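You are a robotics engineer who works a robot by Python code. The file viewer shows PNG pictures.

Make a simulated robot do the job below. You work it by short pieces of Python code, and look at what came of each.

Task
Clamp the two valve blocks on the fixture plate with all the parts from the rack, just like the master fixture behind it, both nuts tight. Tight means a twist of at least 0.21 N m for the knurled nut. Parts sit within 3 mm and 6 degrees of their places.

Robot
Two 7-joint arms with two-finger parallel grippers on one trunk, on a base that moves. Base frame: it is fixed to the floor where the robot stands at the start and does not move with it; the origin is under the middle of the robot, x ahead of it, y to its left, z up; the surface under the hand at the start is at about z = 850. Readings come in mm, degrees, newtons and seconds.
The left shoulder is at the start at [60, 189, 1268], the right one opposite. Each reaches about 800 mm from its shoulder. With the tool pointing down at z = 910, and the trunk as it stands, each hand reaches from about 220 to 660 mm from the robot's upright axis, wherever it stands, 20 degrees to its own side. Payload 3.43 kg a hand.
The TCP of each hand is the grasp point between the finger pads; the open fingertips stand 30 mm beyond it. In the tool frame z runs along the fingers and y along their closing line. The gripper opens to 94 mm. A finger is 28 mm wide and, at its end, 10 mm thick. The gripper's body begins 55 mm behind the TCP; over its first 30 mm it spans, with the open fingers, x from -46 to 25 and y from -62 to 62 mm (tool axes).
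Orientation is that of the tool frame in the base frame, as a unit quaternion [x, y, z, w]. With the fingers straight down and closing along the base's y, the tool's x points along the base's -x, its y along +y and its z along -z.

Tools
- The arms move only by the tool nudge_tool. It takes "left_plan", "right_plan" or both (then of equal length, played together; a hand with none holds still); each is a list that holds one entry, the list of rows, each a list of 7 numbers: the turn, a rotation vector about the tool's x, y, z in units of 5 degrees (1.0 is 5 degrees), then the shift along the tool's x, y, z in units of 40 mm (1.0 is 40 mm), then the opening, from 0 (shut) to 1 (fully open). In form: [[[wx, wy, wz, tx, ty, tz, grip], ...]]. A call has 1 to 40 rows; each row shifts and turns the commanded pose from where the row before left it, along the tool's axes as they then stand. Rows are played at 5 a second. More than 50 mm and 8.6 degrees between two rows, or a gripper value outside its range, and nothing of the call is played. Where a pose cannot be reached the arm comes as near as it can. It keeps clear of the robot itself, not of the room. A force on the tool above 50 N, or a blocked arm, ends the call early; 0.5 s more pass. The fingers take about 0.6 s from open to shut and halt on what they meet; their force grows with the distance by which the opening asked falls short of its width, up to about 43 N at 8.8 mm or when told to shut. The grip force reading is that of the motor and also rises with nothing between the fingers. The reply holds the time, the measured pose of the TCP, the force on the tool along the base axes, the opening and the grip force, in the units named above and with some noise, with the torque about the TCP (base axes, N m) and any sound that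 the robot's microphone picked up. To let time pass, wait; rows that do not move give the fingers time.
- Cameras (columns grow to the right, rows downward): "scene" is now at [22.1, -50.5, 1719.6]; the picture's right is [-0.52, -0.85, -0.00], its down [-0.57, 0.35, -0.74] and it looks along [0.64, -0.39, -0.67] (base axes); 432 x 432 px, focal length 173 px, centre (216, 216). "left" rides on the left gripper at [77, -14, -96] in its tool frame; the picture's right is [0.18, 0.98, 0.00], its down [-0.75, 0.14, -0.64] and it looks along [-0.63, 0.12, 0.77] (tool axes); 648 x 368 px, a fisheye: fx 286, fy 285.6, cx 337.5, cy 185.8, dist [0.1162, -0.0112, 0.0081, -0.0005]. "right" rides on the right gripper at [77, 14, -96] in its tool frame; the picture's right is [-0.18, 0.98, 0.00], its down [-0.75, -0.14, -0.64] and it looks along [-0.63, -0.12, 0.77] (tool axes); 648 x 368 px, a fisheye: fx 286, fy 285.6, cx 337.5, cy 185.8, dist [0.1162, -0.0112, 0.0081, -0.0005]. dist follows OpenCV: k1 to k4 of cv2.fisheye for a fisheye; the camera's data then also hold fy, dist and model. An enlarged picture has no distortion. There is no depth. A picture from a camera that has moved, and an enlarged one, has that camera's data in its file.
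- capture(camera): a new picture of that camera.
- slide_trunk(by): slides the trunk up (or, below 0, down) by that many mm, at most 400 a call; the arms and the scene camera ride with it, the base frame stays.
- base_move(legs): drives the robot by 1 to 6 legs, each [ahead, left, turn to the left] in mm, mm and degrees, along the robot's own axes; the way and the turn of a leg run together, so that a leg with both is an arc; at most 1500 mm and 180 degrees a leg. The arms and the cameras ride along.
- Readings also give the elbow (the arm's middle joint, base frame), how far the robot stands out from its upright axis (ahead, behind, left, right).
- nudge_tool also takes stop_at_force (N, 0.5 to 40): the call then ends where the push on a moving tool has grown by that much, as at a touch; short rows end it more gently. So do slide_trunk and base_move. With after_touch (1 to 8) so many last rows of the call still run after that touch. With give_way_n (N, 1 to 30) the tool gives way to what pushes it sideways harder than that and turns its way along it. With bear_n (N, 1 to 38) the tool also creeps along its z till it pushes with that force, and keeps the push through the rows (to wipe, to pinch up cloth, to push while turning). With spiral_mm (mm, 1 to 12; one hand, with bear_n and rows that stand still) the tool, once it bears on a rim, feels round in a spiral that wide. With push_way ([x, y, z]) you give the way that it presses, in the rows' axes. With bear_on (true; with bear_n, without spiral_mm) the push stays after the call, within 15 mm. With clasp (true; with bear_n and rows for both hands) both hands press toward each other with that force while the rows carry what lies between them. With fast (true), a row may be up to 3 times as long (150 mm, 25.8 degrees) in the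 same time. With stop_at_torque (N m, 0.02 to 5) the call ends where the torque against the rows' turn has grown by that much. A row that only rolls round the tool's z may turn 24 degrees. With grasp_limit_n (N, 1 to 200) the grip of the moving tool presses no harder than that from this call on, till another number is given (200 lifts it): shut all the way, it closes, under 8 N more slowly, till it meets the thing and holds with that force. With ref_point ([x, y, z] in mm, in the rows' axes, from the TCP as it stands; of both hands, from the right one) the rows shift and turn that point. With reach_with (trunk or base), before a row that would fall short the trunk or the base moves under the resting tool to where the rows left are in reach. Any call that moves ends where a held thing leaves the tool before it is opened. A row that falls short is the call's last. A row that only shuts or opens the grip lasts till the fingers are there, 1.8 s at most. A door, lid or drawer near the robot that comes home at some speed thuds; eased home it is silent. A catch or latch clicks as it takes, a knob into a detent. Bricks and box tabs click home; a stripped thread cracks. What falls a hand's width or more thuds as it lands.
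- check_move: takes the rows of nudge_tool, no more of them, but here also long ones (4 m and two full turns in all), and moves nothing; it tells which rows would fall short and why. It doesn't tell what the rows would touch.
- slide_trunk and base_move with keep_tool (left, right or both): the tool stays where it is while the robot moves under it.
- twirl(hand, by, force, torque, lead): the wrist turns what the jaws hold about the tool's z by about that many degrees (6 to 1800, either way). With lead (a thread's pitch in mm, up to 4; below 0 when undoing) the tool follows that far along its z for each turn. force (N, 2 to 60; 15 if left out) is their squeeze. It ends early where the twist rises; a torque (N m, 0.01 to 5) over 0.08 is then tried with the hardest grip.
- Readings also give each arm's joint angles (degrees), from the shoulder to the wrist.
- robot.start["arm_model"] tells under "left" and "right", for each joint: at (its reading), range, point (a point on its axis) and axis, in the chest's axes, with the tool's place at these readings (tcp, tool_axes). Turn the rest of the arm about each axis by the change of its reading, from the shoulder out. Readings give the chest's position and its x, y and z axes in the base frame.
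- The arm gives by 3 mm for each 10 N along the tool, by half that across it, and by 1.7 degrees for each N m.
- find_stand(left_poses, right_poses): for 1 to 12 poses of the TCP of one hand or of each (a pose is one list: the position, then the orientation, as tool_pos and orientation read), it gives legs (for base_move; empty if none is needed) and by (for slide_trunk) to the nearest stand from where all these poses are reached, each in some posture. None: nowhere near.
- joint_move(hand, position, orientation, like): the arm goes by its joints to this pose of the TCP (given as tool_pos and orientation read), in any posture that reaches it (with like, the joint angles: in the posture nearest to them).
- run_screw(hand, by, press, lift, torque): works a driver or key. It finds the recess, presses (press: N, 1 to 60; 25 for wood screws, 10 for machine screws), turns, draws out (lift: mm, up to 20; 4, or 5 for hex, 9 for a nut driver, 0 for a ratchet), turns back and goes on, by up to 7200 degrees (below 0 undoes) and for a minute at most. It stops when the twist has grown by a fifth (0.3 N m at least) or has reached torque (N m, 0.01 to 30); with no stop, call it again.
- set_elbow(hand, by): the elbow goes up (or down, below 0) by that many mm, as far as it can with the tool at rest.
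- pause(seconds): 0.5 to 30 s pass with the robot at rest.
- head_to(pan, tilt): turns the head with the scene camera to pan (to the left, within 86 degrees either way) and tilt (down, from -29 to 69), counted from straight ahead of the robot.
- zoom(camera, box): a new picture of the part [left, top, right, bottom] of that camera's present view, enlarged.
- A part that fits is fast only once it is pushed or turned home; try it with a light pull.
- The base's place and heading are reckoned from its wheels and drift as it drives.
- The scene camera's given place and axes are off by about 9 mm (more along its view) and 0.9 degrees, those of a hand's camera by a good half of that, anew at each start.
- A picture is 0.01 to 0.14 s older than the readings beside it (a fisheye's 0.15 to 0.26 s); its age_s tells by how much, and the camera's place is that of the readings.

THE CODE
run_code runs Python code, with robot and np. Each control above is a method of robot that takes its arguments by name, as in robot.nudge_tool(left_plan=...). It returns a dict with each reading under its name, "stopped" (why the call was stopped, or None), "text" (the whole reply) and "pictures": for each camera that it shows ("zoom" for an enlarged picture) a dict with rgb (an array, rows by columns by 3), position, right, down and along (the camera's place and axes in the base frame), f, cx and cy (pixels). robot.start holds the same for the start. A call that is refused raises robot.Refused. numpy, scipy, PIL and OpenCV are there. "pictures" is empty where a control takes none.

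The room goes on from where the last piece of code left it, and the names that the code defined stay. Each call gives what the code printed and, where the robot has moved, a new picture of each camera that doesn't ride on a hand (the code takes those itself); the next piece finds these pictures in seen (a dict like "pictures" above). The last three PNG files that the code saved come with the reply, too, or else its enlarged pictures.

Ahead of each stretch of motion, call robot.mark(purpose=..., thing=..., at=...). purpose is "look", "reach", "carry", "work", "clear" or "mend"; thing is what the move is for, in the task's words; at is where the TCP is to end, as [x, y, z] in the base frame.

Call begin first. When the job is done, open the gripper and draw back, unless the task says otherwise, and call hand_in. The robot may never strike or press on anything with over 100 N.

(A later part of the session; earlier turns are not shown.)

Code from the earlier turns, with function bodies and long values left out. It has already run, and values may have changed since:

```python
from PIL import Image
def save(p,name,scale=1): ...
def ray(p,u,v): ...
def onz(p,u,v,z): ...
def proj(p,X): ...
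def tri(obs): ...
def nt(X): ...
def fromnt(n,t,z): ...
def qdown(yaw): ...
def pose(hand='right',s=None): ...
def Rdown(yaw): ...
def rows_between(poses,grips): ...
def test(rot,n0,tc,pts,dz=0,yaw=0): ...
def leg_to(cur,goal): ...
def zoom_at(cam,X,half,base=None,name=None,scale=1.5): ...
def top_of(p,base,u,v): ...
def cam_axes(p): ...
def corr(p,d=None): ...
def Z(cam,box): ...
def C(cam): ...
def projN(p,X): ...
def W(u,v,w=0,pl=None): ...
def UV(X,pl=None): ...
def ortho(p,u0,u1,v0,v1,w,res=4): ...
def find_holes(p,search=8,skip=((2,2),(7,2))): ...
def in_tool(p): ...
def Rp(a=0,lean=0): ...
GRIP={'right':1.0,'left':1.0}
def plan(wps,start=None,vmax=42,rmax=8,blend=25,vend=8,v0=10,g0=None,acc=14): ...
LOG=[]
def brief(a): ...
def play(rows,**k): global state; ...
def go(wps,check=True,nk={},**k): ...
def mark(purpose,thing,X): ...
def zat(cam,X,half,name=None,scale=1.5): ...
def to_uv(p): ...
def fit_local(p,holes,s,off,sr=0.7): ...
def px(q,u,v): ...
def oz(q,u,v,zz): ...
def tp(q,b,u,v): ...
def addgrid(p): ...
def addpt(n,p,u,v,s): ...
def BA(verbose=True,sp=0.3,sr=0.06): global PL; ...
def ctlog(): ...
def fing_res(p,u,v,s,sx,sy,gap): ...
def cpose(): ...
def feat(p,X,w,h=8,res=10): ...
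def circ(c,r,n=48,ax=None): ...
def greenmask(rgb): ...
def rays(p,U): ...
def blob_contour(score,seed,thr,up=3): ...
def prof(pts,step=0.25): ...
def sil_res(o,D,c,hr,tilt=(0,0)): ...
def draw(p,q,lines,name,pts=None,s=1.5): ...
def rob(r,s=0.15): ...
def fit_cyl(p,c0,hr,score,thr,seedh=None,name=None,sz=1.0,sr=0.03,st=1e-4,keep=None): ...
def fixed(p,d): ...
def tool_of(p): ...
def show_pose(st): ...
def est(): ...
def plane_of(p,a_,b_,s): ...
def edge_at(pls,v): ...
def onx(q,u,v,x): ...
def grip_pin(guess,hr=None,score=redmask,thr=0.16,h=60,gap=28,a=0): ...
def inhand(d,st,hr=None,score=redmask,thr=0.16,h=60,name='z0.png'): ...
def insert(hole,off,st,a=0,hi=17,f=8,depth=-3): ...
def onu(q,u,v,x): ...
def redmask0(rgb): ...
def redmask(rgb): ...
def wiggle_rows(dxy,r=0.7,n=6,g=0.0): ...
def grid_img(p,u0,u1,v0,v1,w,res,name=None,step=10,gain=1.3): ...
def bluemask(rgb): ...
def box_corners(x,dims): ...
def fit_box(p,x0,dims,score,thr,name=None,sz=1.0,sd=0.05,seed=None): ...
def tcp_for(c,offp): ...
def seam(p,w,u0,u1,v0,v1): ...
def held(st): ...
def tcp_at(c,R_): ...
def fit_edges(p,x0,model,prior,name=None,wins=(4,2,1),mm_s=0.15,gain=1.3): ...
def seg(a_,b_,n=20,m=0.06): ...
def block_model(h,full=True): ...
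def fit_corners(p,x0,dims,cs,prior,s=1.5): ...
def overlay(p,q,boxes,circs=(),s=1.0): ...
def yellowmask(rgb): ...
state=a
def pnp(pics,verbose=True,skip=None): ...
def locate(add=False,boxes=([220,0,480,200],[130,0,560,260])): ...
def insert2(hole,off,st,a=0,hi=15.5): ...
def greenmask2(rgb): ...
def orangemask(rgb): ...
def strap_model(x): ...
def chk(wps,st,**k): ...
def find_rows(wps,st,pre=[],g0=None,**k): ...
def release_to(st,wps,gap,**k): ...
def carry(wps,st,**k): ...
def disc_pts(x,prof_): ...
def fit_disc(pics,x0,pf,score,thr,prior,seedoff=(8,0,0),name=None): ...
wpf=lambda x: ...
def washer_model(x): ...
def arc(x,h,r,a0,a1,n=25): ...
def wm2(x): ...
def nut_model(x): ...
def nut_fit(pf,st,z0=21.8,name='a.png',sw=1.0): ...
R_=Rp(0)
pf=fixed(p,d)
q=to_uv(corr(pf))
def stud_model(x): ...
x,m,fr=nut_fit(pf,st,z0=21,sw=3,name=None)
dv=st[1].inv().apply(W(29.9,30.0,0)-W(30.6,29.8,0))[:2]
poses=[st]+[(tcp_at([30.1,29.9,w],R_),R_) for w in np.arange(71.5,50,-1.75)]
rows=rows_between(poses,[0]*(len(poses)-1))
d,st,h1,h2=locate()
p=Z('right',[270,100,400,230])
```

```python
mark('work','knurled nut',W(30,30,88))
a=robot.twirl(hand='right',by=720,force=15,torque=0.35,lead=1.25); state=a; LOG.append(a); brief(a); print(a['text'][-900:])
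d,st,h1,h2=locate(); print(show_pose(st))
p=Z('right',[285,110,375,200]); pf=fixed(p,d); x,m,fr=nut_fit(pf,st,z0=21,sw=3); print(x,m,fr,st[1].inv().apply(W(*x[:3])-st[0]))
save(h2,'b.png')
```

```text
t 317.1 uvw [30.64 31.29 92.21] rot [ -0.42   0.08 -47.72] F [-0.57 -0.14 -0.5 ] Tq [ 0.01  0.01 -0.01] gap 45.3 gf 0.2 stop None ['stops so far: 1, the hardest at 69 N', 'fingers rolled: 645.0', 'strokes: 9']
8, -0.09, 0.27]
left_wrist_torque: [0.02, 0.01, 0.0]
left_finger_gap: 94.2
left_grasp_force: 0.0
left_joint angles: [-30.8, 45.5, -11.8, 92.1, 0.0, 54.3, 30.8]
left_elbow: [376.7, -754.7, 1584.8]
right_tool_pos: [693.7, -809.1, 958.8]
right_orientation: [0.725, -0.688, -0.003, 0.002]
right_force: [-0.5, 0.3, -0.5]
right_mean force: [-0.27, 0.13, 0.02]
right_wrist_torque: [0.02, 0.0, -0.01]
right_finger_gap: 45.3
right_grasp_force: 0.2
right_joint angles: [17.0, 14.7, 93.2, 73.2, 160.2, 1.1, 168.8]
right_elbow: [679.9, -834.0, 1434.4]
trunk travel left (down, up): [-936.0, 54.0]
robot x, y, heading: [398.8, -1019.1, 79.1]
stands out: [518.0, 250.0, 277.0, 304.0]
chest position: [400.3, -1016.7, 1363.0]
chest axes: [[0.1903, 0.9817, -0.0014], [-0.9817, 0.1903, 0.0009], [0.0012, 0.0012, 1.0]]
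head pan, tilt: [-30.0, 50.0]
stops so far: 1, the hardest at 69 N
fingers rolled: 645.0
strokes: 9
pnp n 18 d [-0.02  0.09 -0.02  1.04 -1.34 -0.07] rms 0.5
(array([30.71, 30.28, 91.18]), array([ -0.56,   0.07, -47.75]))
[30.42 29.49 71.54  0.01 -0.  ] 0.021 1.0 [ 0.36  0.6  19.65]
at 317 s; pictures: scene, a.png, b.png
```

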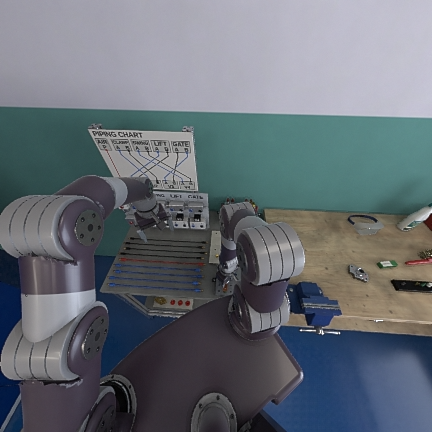

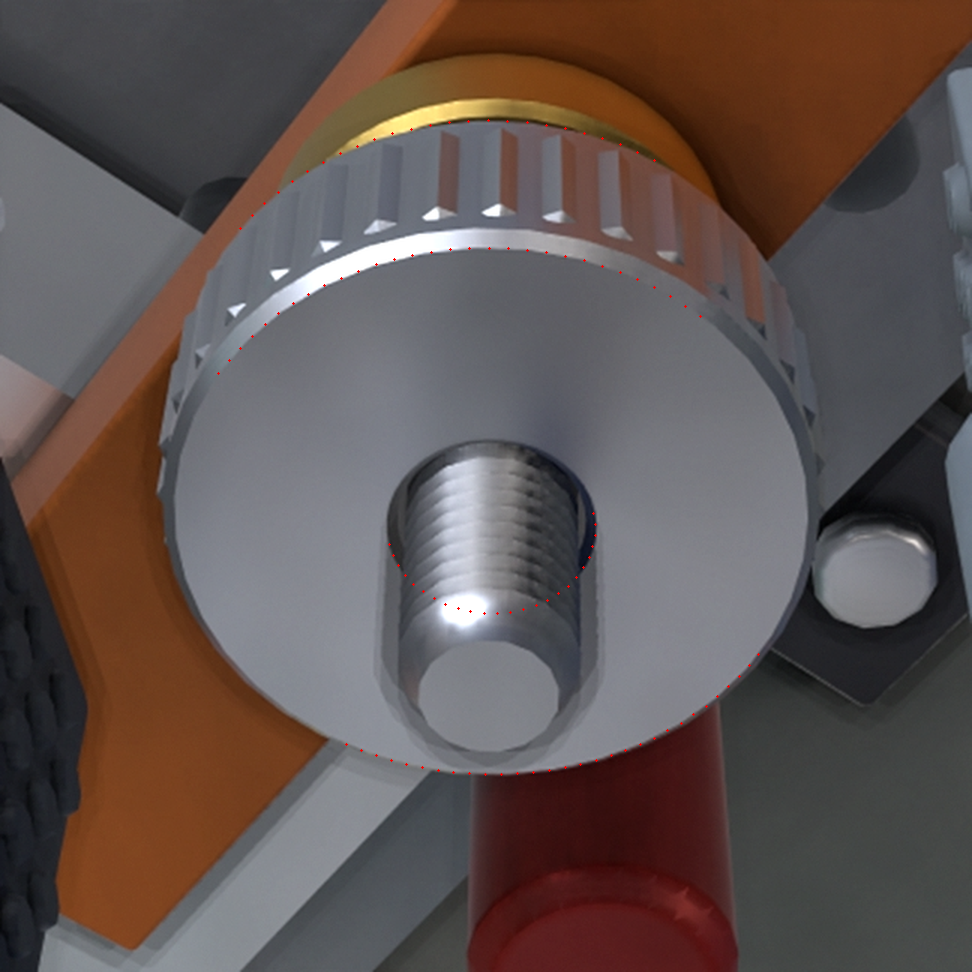

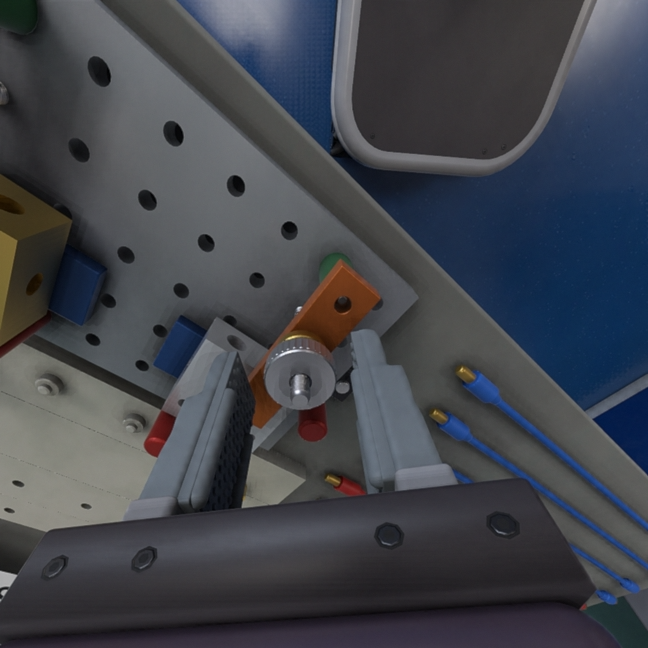

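```python
GRIP['right']=45.3/94.2
am=robot.start['arm_model']['right']; print({k:(v if k!='joints' else None) for k,v in am.items()} if isinstance(am,dict) else am)
try:
    print([j['range'] for j in am['joints']])
except Exception as e: print(e)
g=40/94.2
for n in [12,18,24,26]:
    print(n,robot.check_move(right_plan=[[[0,0,-24/5,0,0,0,g]]*n])['text'][:400])
```

```text
{'at': [28.53, 12.06, 24.75, 124.94, 0.01, 18.23, -28.54], 'range': [[-129.0, 129.0], [-18.0, 155.0], [-26.0, 95.0], [2.0, 147.0], [-164.0, 164.0], [-115.0, 55.0], [-172.0, 172.0]], 'point': [[58.3, -187.5, -99.3], [58.2, -187.4, 0.7], [87.1, -203.1, 156.0], [194.9, -261.7, 262.6], [247.8, -290.4, 191.3], [298.6, -318.1, 16.8], [298.7, -318.2, -53.2]], 'axis': [[0.0014, -0.0011, -1.0], [0.4777, 0.8785, -0.0003], [0.4777, 0.8785, -0.0003], [0.4777, 0.8785, -0.0003], [0.2765, -0.1507, -0.9491], [0.4778, 0.8784, -0.0002], [0.0018, -0.0012, -1.0]], 'slides': [False, False, False, False, False, False, False], 'tcp': [299.0, -318.4, -188.2], 'tool_axes': [[-1.0, 0.0, -0.0018], [0.0, 1.0, -0.0012], [0.0018, -0.0012, -1.0]]}
'joints'
12 every row is in reach
18 every row is in reach
24 every row is in reach
26 every row is in reach
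at 317 s; pictures: scene
```

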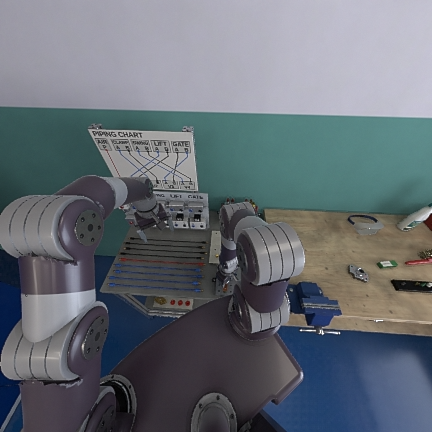

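```python
def stroke(n,back=True,lim=15,tq=0.15,g=40/94.2):
    if back:
        a=play([[0,0,-24/5,0,0,0,g]]*n); print(a['right_joint angles'])
    a=play([[0,0,0,0,0,0,0]],grasp_limit_n=lim)
    a=play([[0,0,24/5,0,0,0,0]]*n,stop_at_torque=tq); print(a['right_joint angles'])
    return a
mark('work','knurled nut',W(30,30,90))
a=stroke(22)
d,st,h1,h2=locate(); print(show_pose(st))
p=Z('right',[285,110,375,200]); pf=fixed(p,d); x,m,fr=nut_fit(pf,st,z0=21,sw=3); print(x,m,fr,st[1].inv().apply(W(*x[:3])-st[0]))
```

```text
t 322.8 uvw [29.01 31.51 92.01] rot [  0.14   0.06 144.36] F [0.36 1.06 0.  ] Tq [-0.02  0.05  0.  ] gap 40.3 gf 0.0 stop None ["right joints allow a turn about the tool's z of: [0.0, -130.0]", 'stops so far: 1, the hardest at 69 N']
[16.4, 13.4, 95.1, 71.6, -165.1, 0.1, -33.2]
t 324.1 uvw [29.15 31.37 92.31] rot [  0.14   0.06 144.36] F [-0.71 -0.28 -0.7 ] Tq [ 0.07 -0.04  0.01] gap 28.9 gf 12.8 stop None ["right joints allow a turn about the tool's z of: [0.0, -130.0]", 'stops so far: 1, the hardest at 69 N']
t 324.4 uvw [29.15 31.37 92.31] rot [  0.14   0.06 144.36] F [-0.22 -0.78 -1.2 ] Tq [ 0.01  0.01 -0.03] gap 28.7 gf 12.0 stop None ['right hand out of reach, approached as far as the arm can: row 1 (row 1: joint 3, 5 at its end (1 is at the shoulder); short by 1.0 mm and 24.0 degrees)', "right joints allow a turn about the tool's z of: [360.0, -130.0]", 'stops so far: 1, the hardest at 69 N']
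[16.5, 13.5, 94.9, 71.8, -164.9, 0.2, -33.5]
pnp n 20 d [-0.01 -0.04 -0.12 -0.92 -0.12  1.68] rms 0.58
(array([30.02, 30.27, 90.34]), array([  0.1 ,   0.04, 144.42]))
[29.26 32.05 72.97 -0.03  0.03] 0.07 0.98 [ 1.9   0.43 17.37]
at 324 s; pictures: scene, a.png
```

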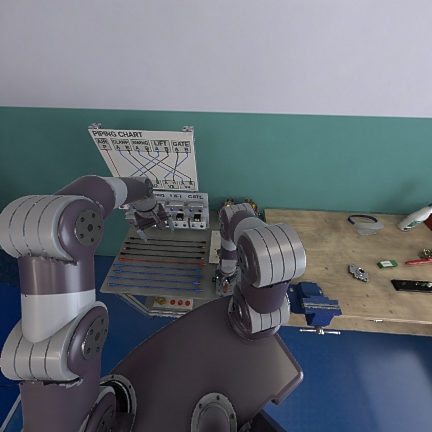

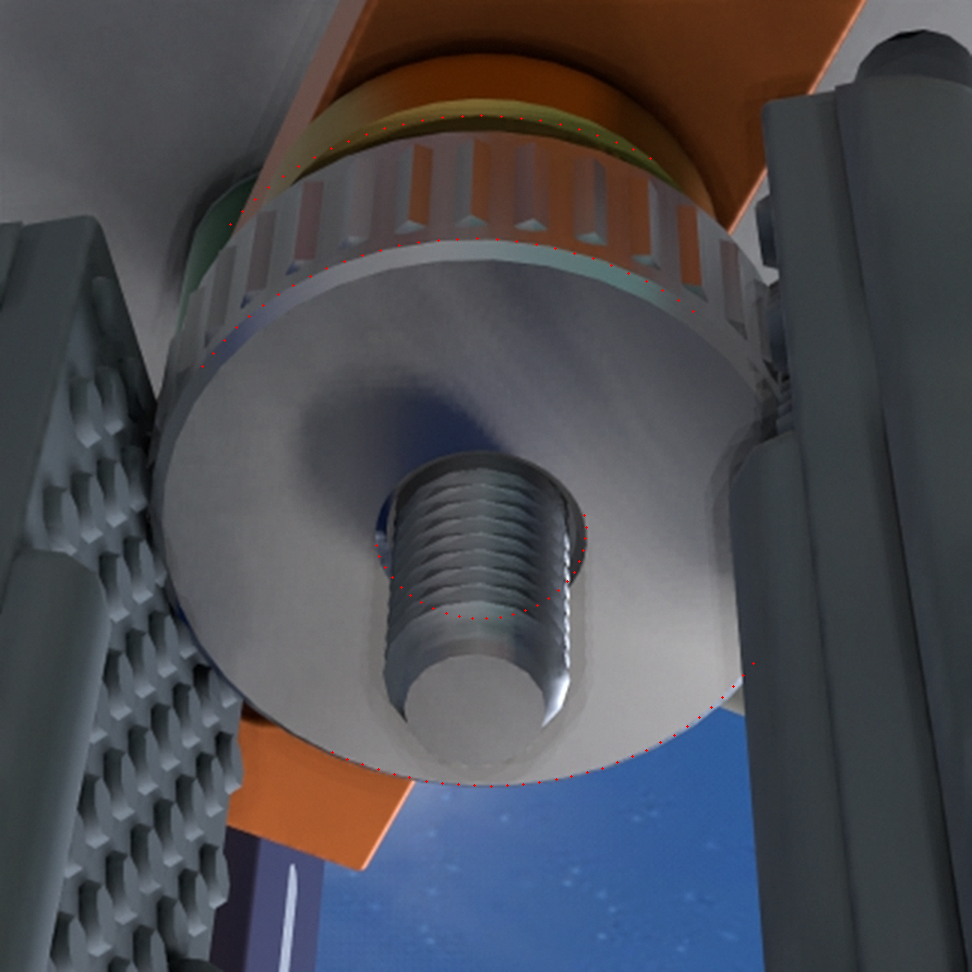

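```python
for n,s in [(22,24),(30,17),(2,8)]:
    print(n,s,robot.check_move(right_plan=[[[0,0,s/5,0,0,0,0]]*n])['text'][:500])
print(state['text'][-700:])
```

```text
22 24 every row is in reach
30 17 every row is in reach
2 8 every row is in reach
-0.03]
right_finger_gap: 28.7
right_grasp_force: 12.0
right_joint angles: [16.5, 13.5, 94.9, 71.8, -164.9, 0.2, -33.5]
right_elbow: [674.0, -839.8, 1434.3]
right hand out of reach, approached as far as the arm can: row 1 (row 1: joint 3, 5 at its end (1 is at the shoulder); short by 1.0 mm and 24.0 degrees)
right joints allow a turn about the tool's z of: [360.0, -130.0]
trunk travel left (down, up): [-935.0, 55.0]
robot x, y, heading: [398.8, -1019.1, 79.1]
stands out: [518.0, 250.0, 278.0, 301.0]
chest position: [399.9, -1018.0, 1362.7]
chest axes: [[0.1903, 0.9817, -0.0014], [-0.9817, 0.1903, 0.0007], [0.001, 0.0013, 1.0]]
head pan, tilt: [-30.0, 50.0]
stops so far: 1, the hardest at 69 N
at 324 s; pictures: scene
```

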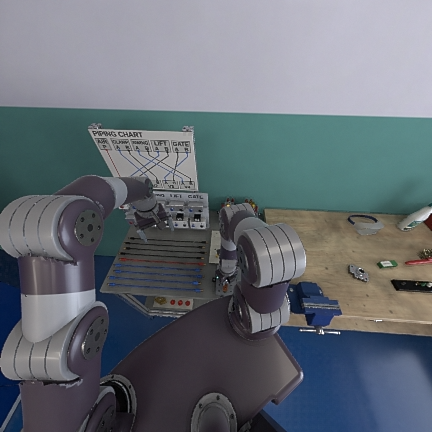

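```python
a=play([[0,0,24/5,0,0,0,0]]*22,stop_at_torque=0.15); print(a['right_joint angles'])
d,st,h1,h2=locate(); print(show_pose(st))
def nut_h(st,d,name='a.png'):
    p=Z('right',[285,110,375,200]); pf=fixed(p,d); best=None
    for z0 in [18,19,20,21,22,23]:
        x,m,fr=nut_fit(pf,st,z0=z0,sw=3,name=None)
        if best is None or m<best[1]: best=(x,m,fr,z0)
    nut_fit(pf,st,z0=best[3],sw=3,name=name); print(best,st[1].inv().apply(W(*best[0][:3])-st[0])); return best[0]
x=nut_h(st,d)
```

```text
t 329.6 uvw [31.41 30.51 90.51] rot [  0.17   0.2  -47.15] F [ 1.06 -0.92 -0.2 ] Tq [-0.13 -0.03  0.03] gap 28.9 gf 12.5 stop None ["right joints allow a turn about the tool's z of: [0.0, -360.0]", 'stops so far: 1, the hardest at 69 N']
[16.3, 12.6, 96.6, 70.4, 156.5, -0.5, 173.8]
pnp n 18 d [ 0.09  1.97 -1.95 -3.39 -1.99  0.52] rms 2.94
(array([30.35, 29.79, 89.52]), array([ -0.07,   0.33, -49.97]))
(array([30.45, 29.36, 69.88,  0.  , -0.  ]), 0.024, 1.0, 20) [ 0.26  0.2  19.64]
at 330 s; pictures: scene, a.png
```

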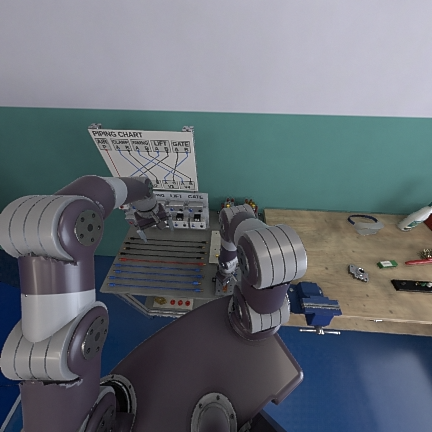

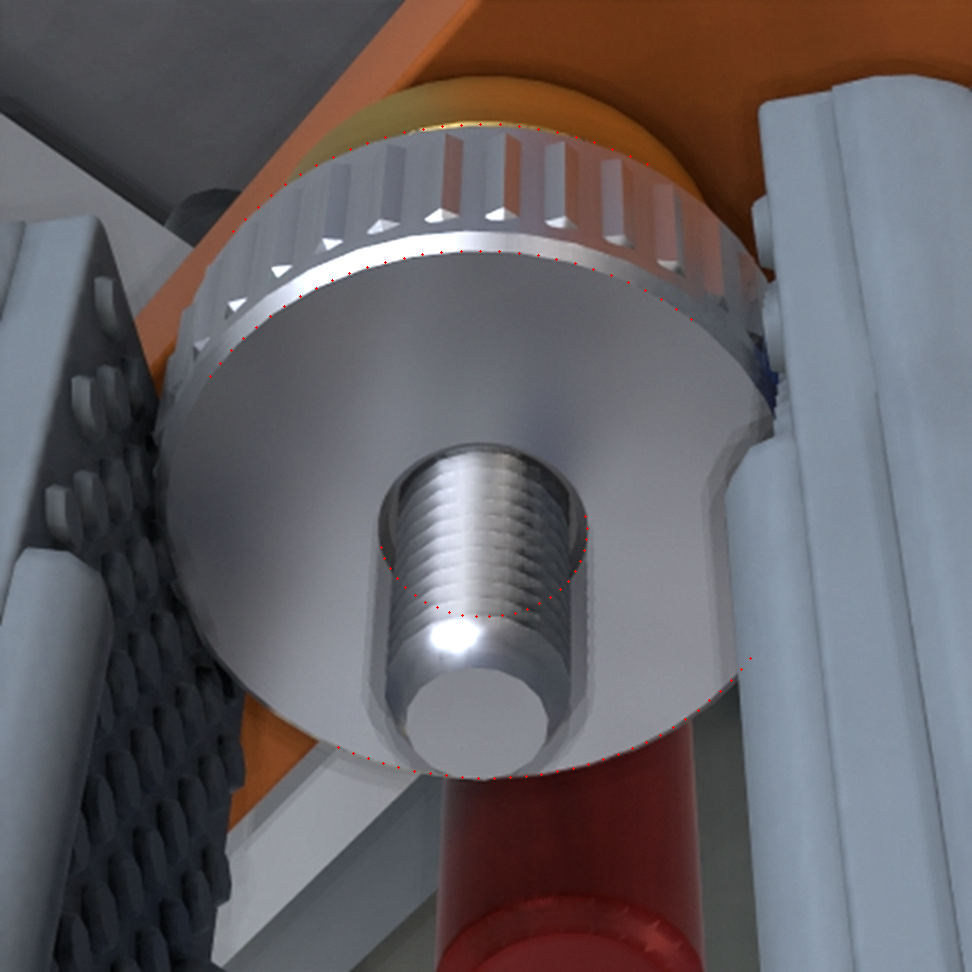

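```python
def stroke(n,dz=1.0,lim=15,tq=0.15,g=38/94.2):
    a=play([[0,0,0,0,0,0,g]]+([[0,0,0,0,0,dz/40,g]] if dz else [])+[[0,0,-24/5,0,0,0,g]]*n+[[0,0,0,0,0,0,0]],grasp_limit_n=lim); print(a['right_joint angles'])
    rows=[[0,0,24/5,0,0,0,0]]*n
    print(robot.check_move(right_plan=[rows])['text'][:200])
    a=play(rows,stop_at_torque=tq); print(a['right_joint angles'])
    return a
mark('work','knurled nut',W(30,30,89))
a=stroke(21)
d,st,h1,h2=locate(); print(show_pose(st)); x=nut_h(st,d)
```

```text
t 335.8 uvw [29.79 31.44 90.81] rot [  0.27   0.66 168.41] F [-1.14 -0.98 -0.2 ] Tq [ 0.01 -0.   -0.03] gap 29.0 gf 12.3 stop None ["right joints allow a turn about the tool's z of: [360.0, -160.0]", 'stops so far: 1, the hardest at 69 N']
[17.0, 23.1, 83.6, 79.3, -3.9, -5.9, -171.0]
every row is in reach
t 339.4 uvw [29.01 31.09 90.61] rot [-0.08  0.53 98.62] F [-2.55 -0.69  0.  ] Tq [ 0.01  0.02 -0.07] gap 28.9 gf 11.6 stop stopped in row 13 (right hand): the torque grew by the amount asked; the commanded pose is now the measured one ["right joints allow a turn about the tool's z of: [60.0, -360.0]", 'stops so far: 1, the hardest at 69 N', 'stopped in row 13 (right hand): the torque grew by the amount asked; the commanded pose is now the measured one']
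[16.8, 25.0, 80.1, 82.4, -2.6, -7.4, 118.2]
pnp n 10 d [ 0.09 -0.08 -0.02 -0.69  0.08  0.39] rms 0.5
(array([30.  , 30.29, 88.78]), array([-0.08,  0.52, 98.79]))
(array([29.63, 30.33, 68.74, -0.  ,  0.01]), 0.022, 1.0, 18) [ 0.25  0.09 20.03]
at 339 s; pictures: scene, a.png
```

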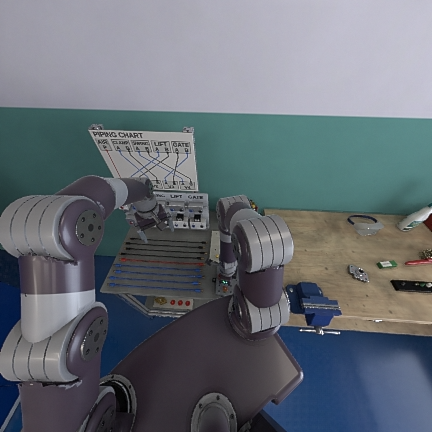

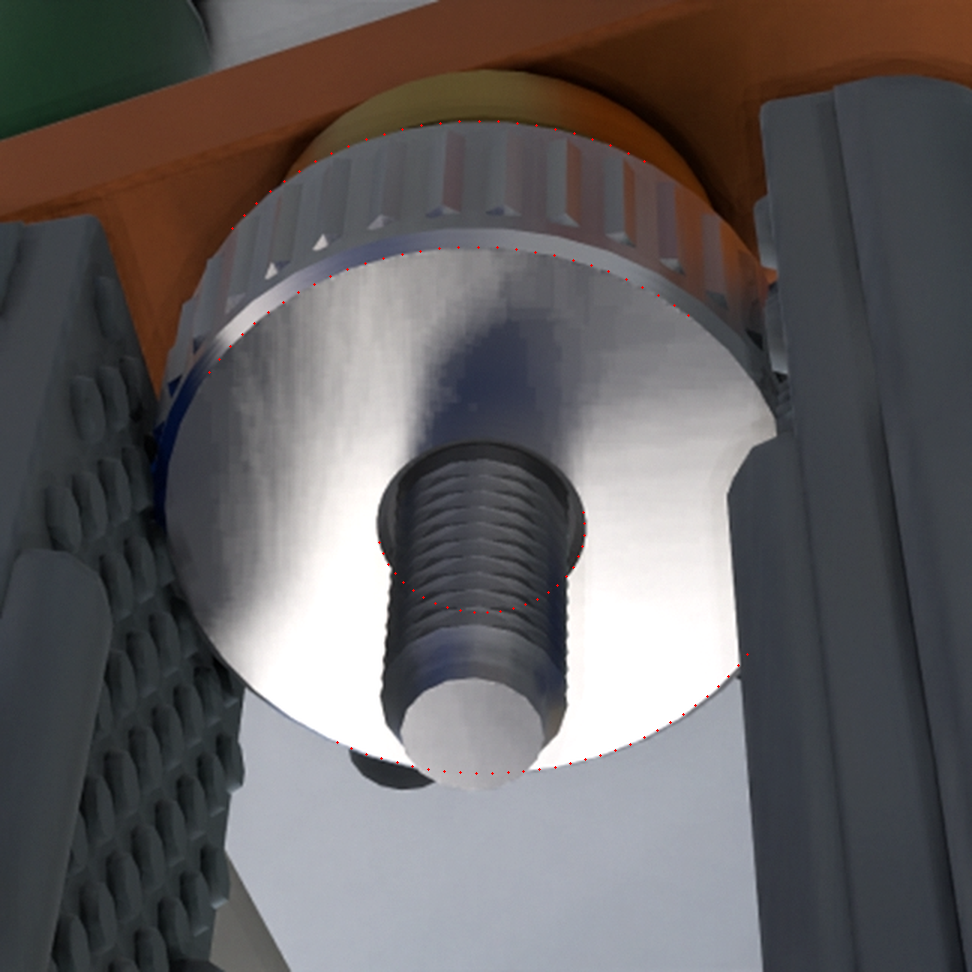

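```python
mark('work','knurled nut',W(30,30,88.8))
a=play([[0,0,0,0,0,0,0]]*2+[[0,0,3/5,0,0,0,0]]*17,stop_at_torque=0.35,grasp_limit_n=200); print(a['right_joint angles'],a['right_wrist_torque'],a.get('sound'))
print([k for k in a.keys()])
```

```text
t 344.3 uvw [29.29 31.23 90.51] rot [ -0.18   0.43 149.25] F [-0.12  4.38 -0.1 ] Tq [ 0.04 -0.07  0.25] gap 28.2 gf 42.0 stop None ["right joints allow a turn about the tool's z of: [20.0, -360.0]", 'stops so far: 1, the hardest at 69 N']
[16.7, 27.3, 76.6, 85.6, -1.6, -9.9, 167.8] [-0.02, -0.08, 0.25] None
['stopped', 'text', 'clock', 'left_tool_pos', 'left_orientation', 'left_force', 'left_wrist_torque', 'left_finger_gap', 'left_grasp_force', 'left_joint angles', 'left_elbow', 'right_tool_pos', 'right_orientation', 'right_force', 'right_wrist_torque', 'right_finger_gap', 'right_grasp_force', 'right_joint angles', 'right_elbow', "right joints allow a turn about the tool's z of", 'trunk travel left (down, up)', 'robot x, y, heading', 'stands out', 'chest position', 'chest axes', 'head pan, tilt', 'stops so far', 'pictures']
at 344 s; pictures: scene
```

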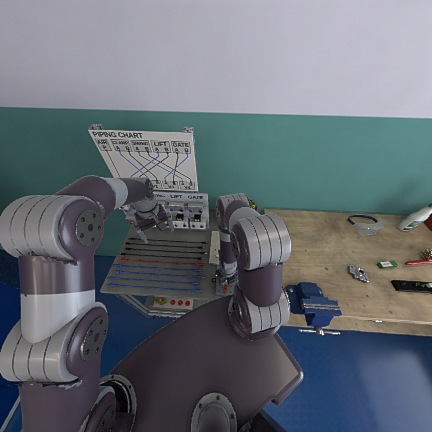

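```python
p1=Z('right',[285,110,375,200])
rows=[[0,0,3/5,0,0,0,0]]*8+[[0,0,0,0,0,0,0]]*2
print(robot.check_move(right_plan=[rows])['text'][:300])
a=play(rows,stop_at_torque=0.15); print(a['right_joint angles'],a['right_wrist_torque'])
p2=Z('right',[285,110,375,200])
Image.fromarray(np.hstack([p1['rgb'],p2['rgb']])).save('a.png')
```

```text
every row is in reach
t 346.8 uvw [29.36 31.44 90.11] rot [  0.16   0.07 173.59] F [ 3.96 -0.87 -0.1 ] Tq [ 0.06 -0.    0.17] gap 28.2 gf 42.5 stop None ["right joints allow a turn about the tool's z of: [0.0, 0.0]", 'stops so far: 1, the hardest at 69 N']
[16.4, 13.4, 95.6, 70.8, 17.3, 0.2, 173.5] [0.04, -0.04, 0.17]
at 347 s; pictures: scene, a.png
```

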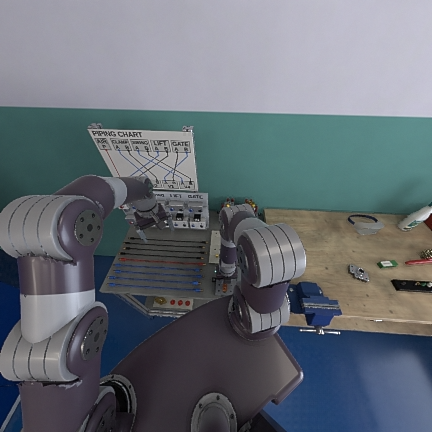

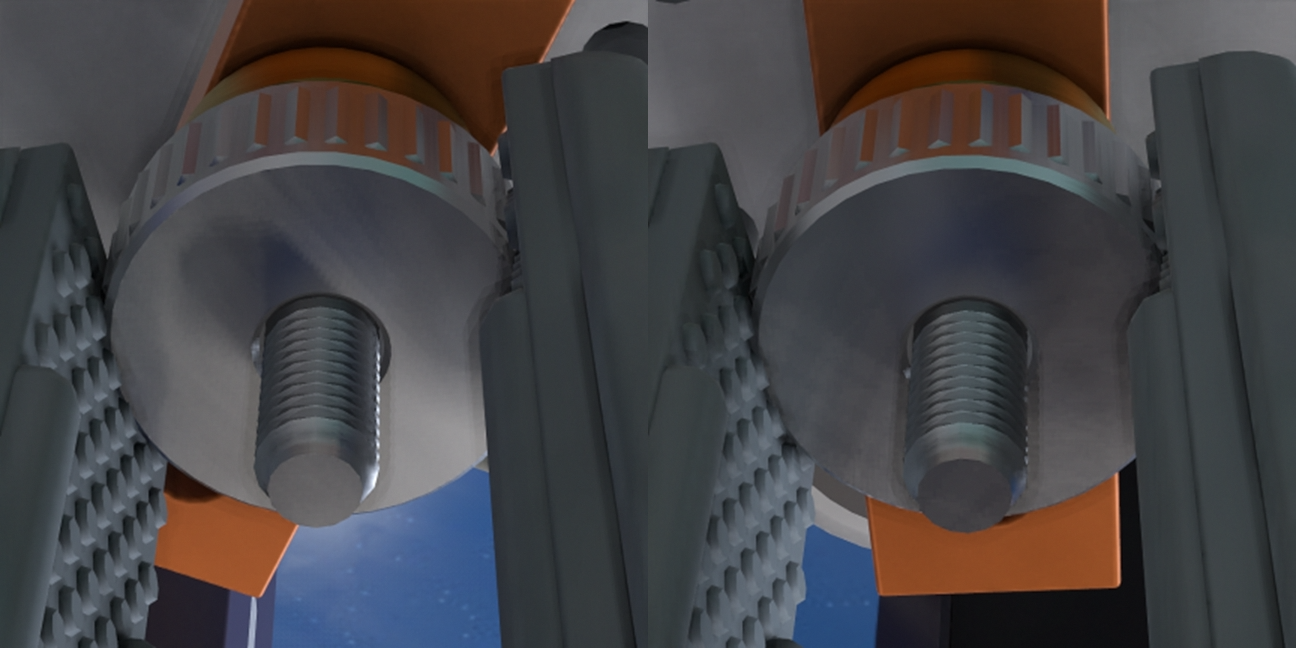

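```python
g=38/94.2
rows=[[0,0,0,0,0,0,g]]+[[0,0,-24/5,0,0,0,g]]*10+[[0,0,0,0,0,0,0]]
print(robot.check_move(right_plan=[rows])['text'][:300])
a=play(rows); print(a['right_joint angles'],a['right_wrist_torque'])
p1=Z('right',[285,110,375,200])
rows=[[0,0,4/5,0,0,0,0]]*20
print(robot.check_move(right_plan=[rows])['text'][:300])
a=play(rows,stop_at_torque=0.35); print(a['right_joint angles'],a['right_wrist_torque'])
p2=Z('right',[285,110,375,200])
Image.fromarray(np.hstack([p1['rgb'],p2['rgb']])).save('a.png')
```

```text
every row is in reach
t 350.9 uvw [29.08 31.16 90.91] rot [ -0.16   0.07 -66.73] F [-1.41  0.01  0.  ] Tq [-0.04  0.03  0.11] gap 28.2 gf 43.4 stop None ["right joints allow a turn about the tool's z of: [360.0, -280.0]", 'stops so far: 1, the hardest at 69 N']
[16.6, 13.2, 95.1, 71.8, -89.8, -0.2, 40.2] [-0.01, 0.05, 0.11]
every row is in reach
t 354.1 uvw [29.5  30.87 90.81] rot [ -0.15   0.06 -32.38] F [-0.64 -0.77  0.2 ] Tq [-0.02  0.02 -0.12] gap 28.4 gf 43.3 stop stopped in row 10 (right hand): the torque grew by the amount asked; the commanded pose is now the measured one ["right joints allow a turn about the tool's z of: [350.0, -320.0]", 'stops so far: 1, the hardest at 69 N', 'stopped in row 10 (right hand): the torque grew by the amount asked; the commanded pose is now the measured one']
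[16.7, 12.8, 95.7, 71.5, -70.7, -0.1, 55.3] [0.0, 0.03, -0.12]
at 354 s; pictures: scene, a.png
```

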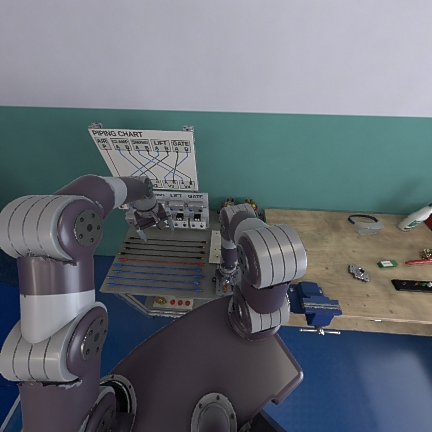

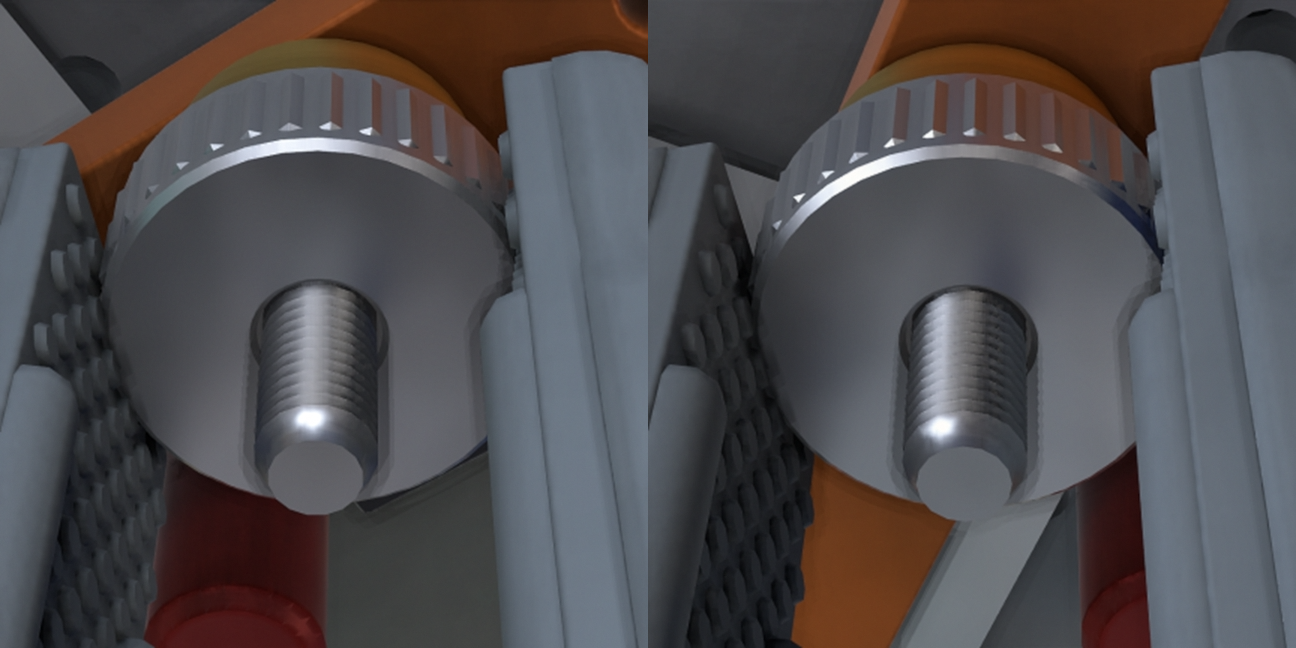

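```python
a=play([[0,0,1/5,0,0,0,0]]*4+[[0,0,0,0,0,0,0]]*2); print(a['right_wrist_torque'])
for i in range(2):
    a=robot.pause(seconds=0.5); state=a; print(a['right_wrist_torque'], show_pose(pose()))
```

```text
t 355.5 uvw [29.22 31.16 90.81] rot [ -0.11  -0.04 -30.02] F [ 0.77 -0.92 -0.8 ] Tq [-0.03  0.    0.63] gap 28.5 gf 42.2 stop None ["right joints allow a turn about the tool's z of: [340.0, -320.0]", 'stops so far: 1, the hardest at 69 N']
[-0.02, 0.02, 0.63]
[0.01, -0.07, 0.58] (array([29.22, 31.16, 90.81]), array([  0.  ,   0.  , -30.02]))
[-0.1, -0.12, 0.57] (array([29.22, 31.16, 90.81]), array([  0.  ,   0.  , -30.02]))
at 356 s; pictures: scene
```

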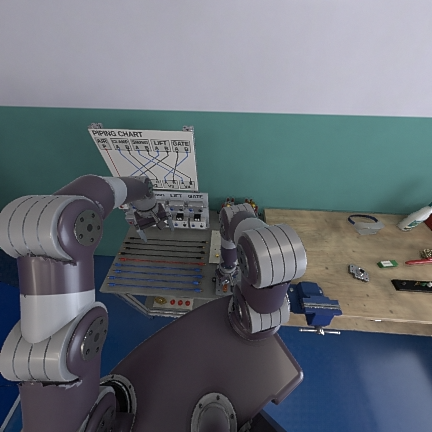

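```python
st=est(); u0=UV(st[0])
mark('clear','knurled nut',W(u0[0],u0[1],135))
pre=[[0,0,0,0,0,0,42/94.2]]
wps=[(W(u0[0],u0[1],145),None,44),(W(183,184,120),Rp(0,0),44),(W(183,184,60),Rp(0,0),44)]
rows=find_rows(wps,st,pre,42/94.2,vend=5)
mark('reach','knurled nut',W(183,184,60))
a=play(rows); print(a['right_joint angles'])
print(show_pose(est()))
p=Z('right',[260,70,390,200]); save(p,'a.png')
zat('scene',W(30,40,50),16,'b.png')
```

```text
t 361.0 uvw [185.87 180.09  59.21] rot [-0.04  0.11  0.87] F [0.21 0.07 0.5 ] Tq [0.01 0.02 0.  ] gap 43.8 gf 0.0 stop None ["right joints allow a turn about the tool's z of: [180.0, -150.0]", 'stops so far: 1, the hardest at 69 N']
[48.6, 46.8, 60.5, 57.3, 0.4, 15.4, -14.4]
(array([185.71, 181.11,  59.35]), array([-0.1 ,  0.08,  0.82]))
at 361 s; pictures: scene, a.png, b.png
```

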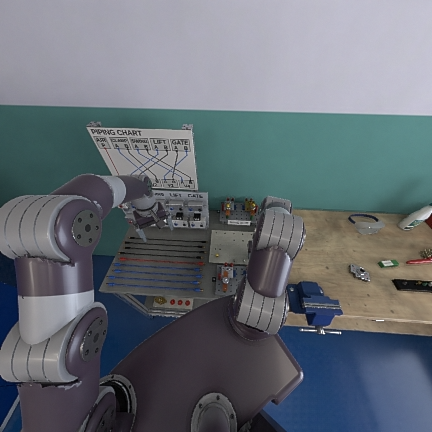

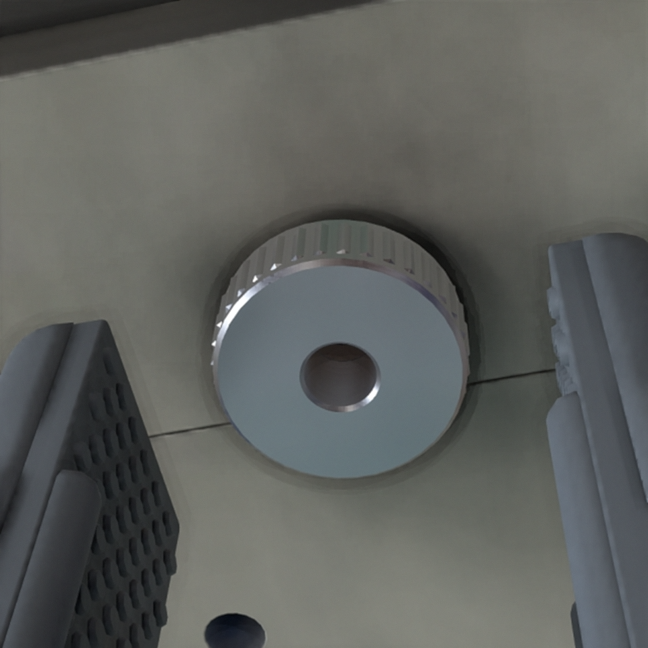

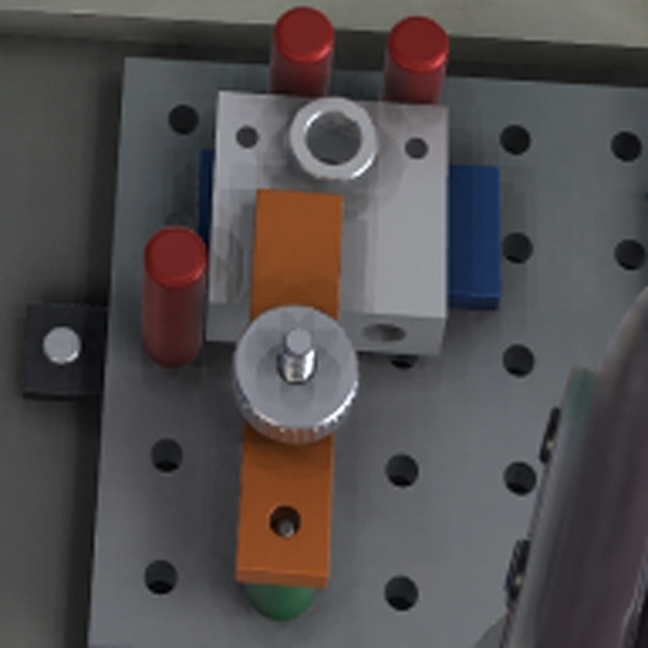

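```python
p=Z('right',[285,100,375,190]); stc=tool_of(p); print(show_pose(stc))
p0=Z('right',[260,70,390,200]); q0=to_uv(corr(p0)); c=onz(q0,341,377,15.3)
mod=lambda x: [arc(x,0,14.26,10,170,40),arc(x,0,14.26,-150,-30,30),arc(x,0,4.71,0,180,25),arc(x,-10.33,14.92,-130,-50,25)]
x,m,fr=fit_edges(p,np.r_[c,0,0],mod,[2,2,2,.005,.005],name='a.png',wins=(0.8,0.5,0.3),mm_s=0.08); print(x,m,fr,stc[1].inv().apply(W(*x[:3])-stc[0]))
assert m<0.05 and abs(x[2]-15.5)<2.5
mark('reach','knurled nut',W(x[0],x[1],x[2]+21))
rows=plan([(W(x[0],x[1],x[2]+32),Rp(0),40),(W(x[0],x[1],x[2]+21),Rp(0),40)],start=stc,vmax=12,v0=6,vend=3,acc=4,blend=5)
a=play(rows+[[0,0,0,0,0,0,0]])
p=Z('right',[285,110,375,200]); stc=tool_of(p); x,m,fr=nut_fit(p,stc,z0=21,name='b.png',sw=3); print(x,m,fr,stc[1].inv().apply(W(*x[:3])-stc[0]))
```

```text
(array([185.55, 182.13,  59.49]), array([-0.16,  0.06,  0.77]))
[187.82 186.95  17.17   0.    -0.  ] 0.018 1.0 [-4.9  -2.32 42.3 ]
t 362.4 uvw [188.66 185.66  38.31] rot [ 0.15 -0.06  0.36] F [-0.99  0.15  0.7 ] Tq [-0.04  0.01 -0.04] gap 28.0 gf 42.6 stop None ["right joints allow a turn about the tool's z of: [180.0, -150.0]", 'stops so far: 1, the hardest at 69 N']
[188.64 186.49  15.89  -0.01  -0.  ] 0.022 1.0 [ 0.7   0.14 21.56]
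at 362 s; pictures: scene, a.png, b.png
```

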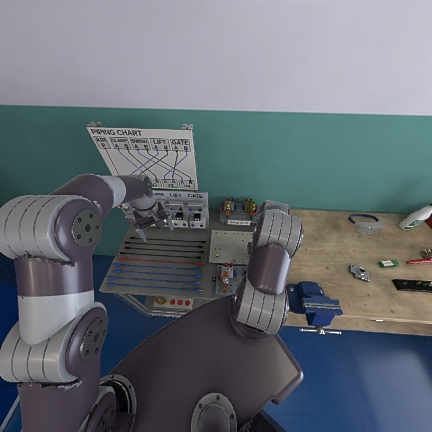

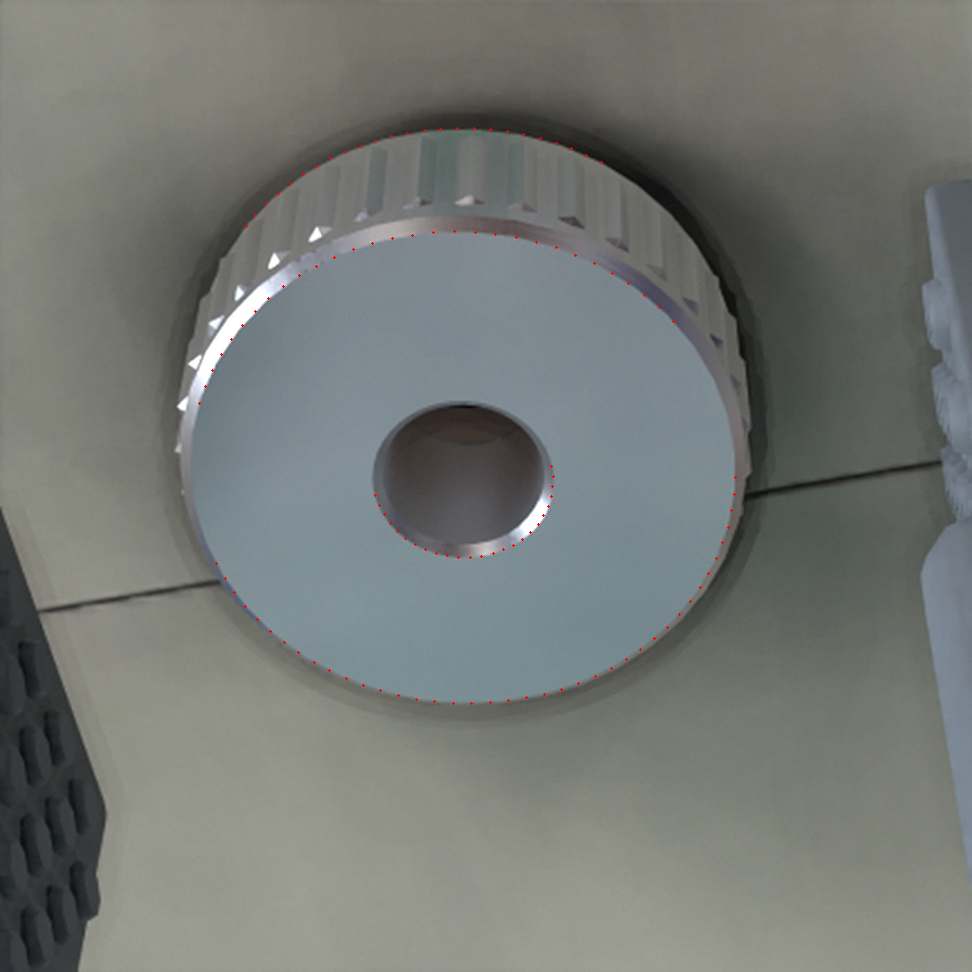

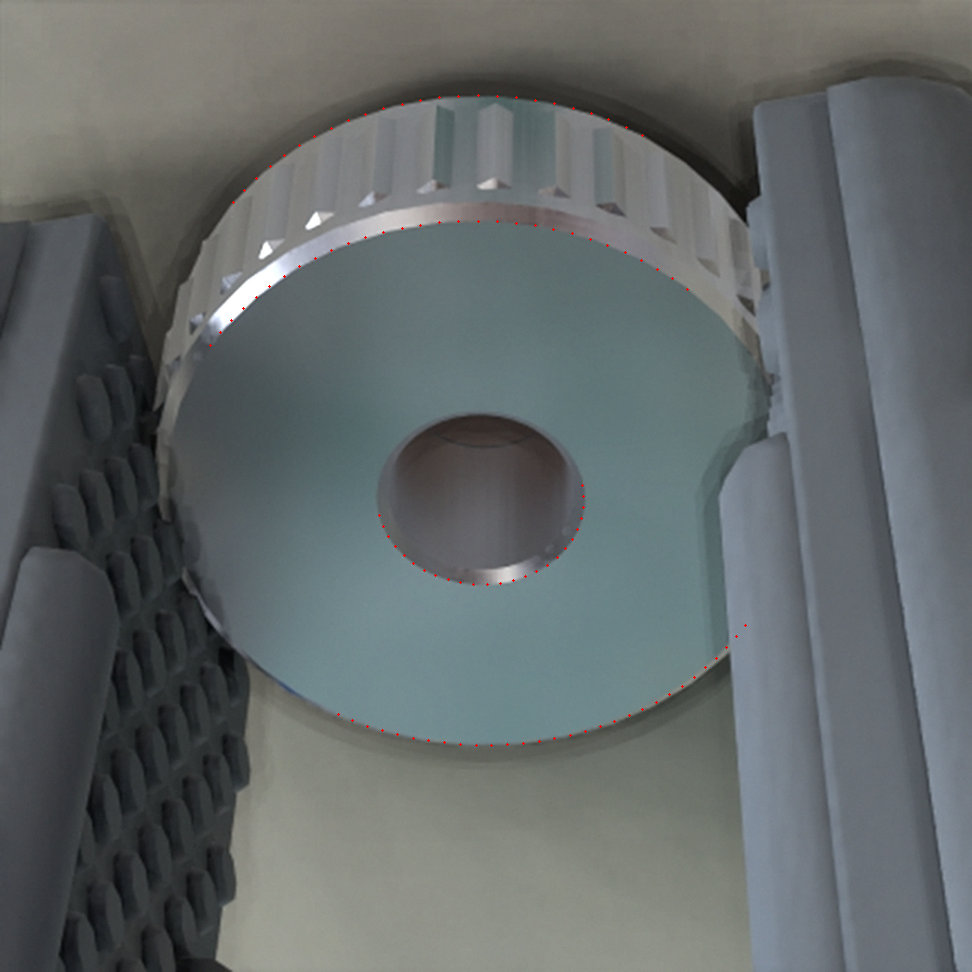

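```python
st=est(); u0=UV(st[0]); R_=Rp(150)
mark('carry','knurled nut',W(180,30,139))
a=carry([(W(u0[0],u0[1],110),Rp(25),0),(W(180,30,165),Rp(135),0),(W(180,30,140),R_,0)],st,vend=4); print(a['right_joint angles'])
d,st,h1,h2=locate(); print(show_pose(st)); x=nut_h(st,d)
save(h2,'b.png')
```

```text
t 367.1 uvw [179.76  29.08 142.41] rot [  -0.14   -0.06 -149.78] F [-0.71 -0.42 -0.3 ] Tq [-0.01 -0.01  0.01] gap 28.0 gf 43.6 stop None ["right joints allow a turn about the tool's z of: [360.0, -160.0]", 'stops so far: 1, the hardest at 69 N']
[57.4, 2.4, 87.5, 86.5, 0.1, 3.7, -173.7]
pnp n 15 d [-0.01 -0.11  0.13  0.44  0.43  1.64] rms 0.54
(array([179.61,  28.49, 139.66]), array([  -0.16,    0.06, -149.78]))
(array([180.05,  28.86, 117.88,   0.  ,   0.  ]), 0.022, 0.99, 20) [ 0.58  0.17 21.78]
at 367 s; pictures: scene, a.png, b.png
```

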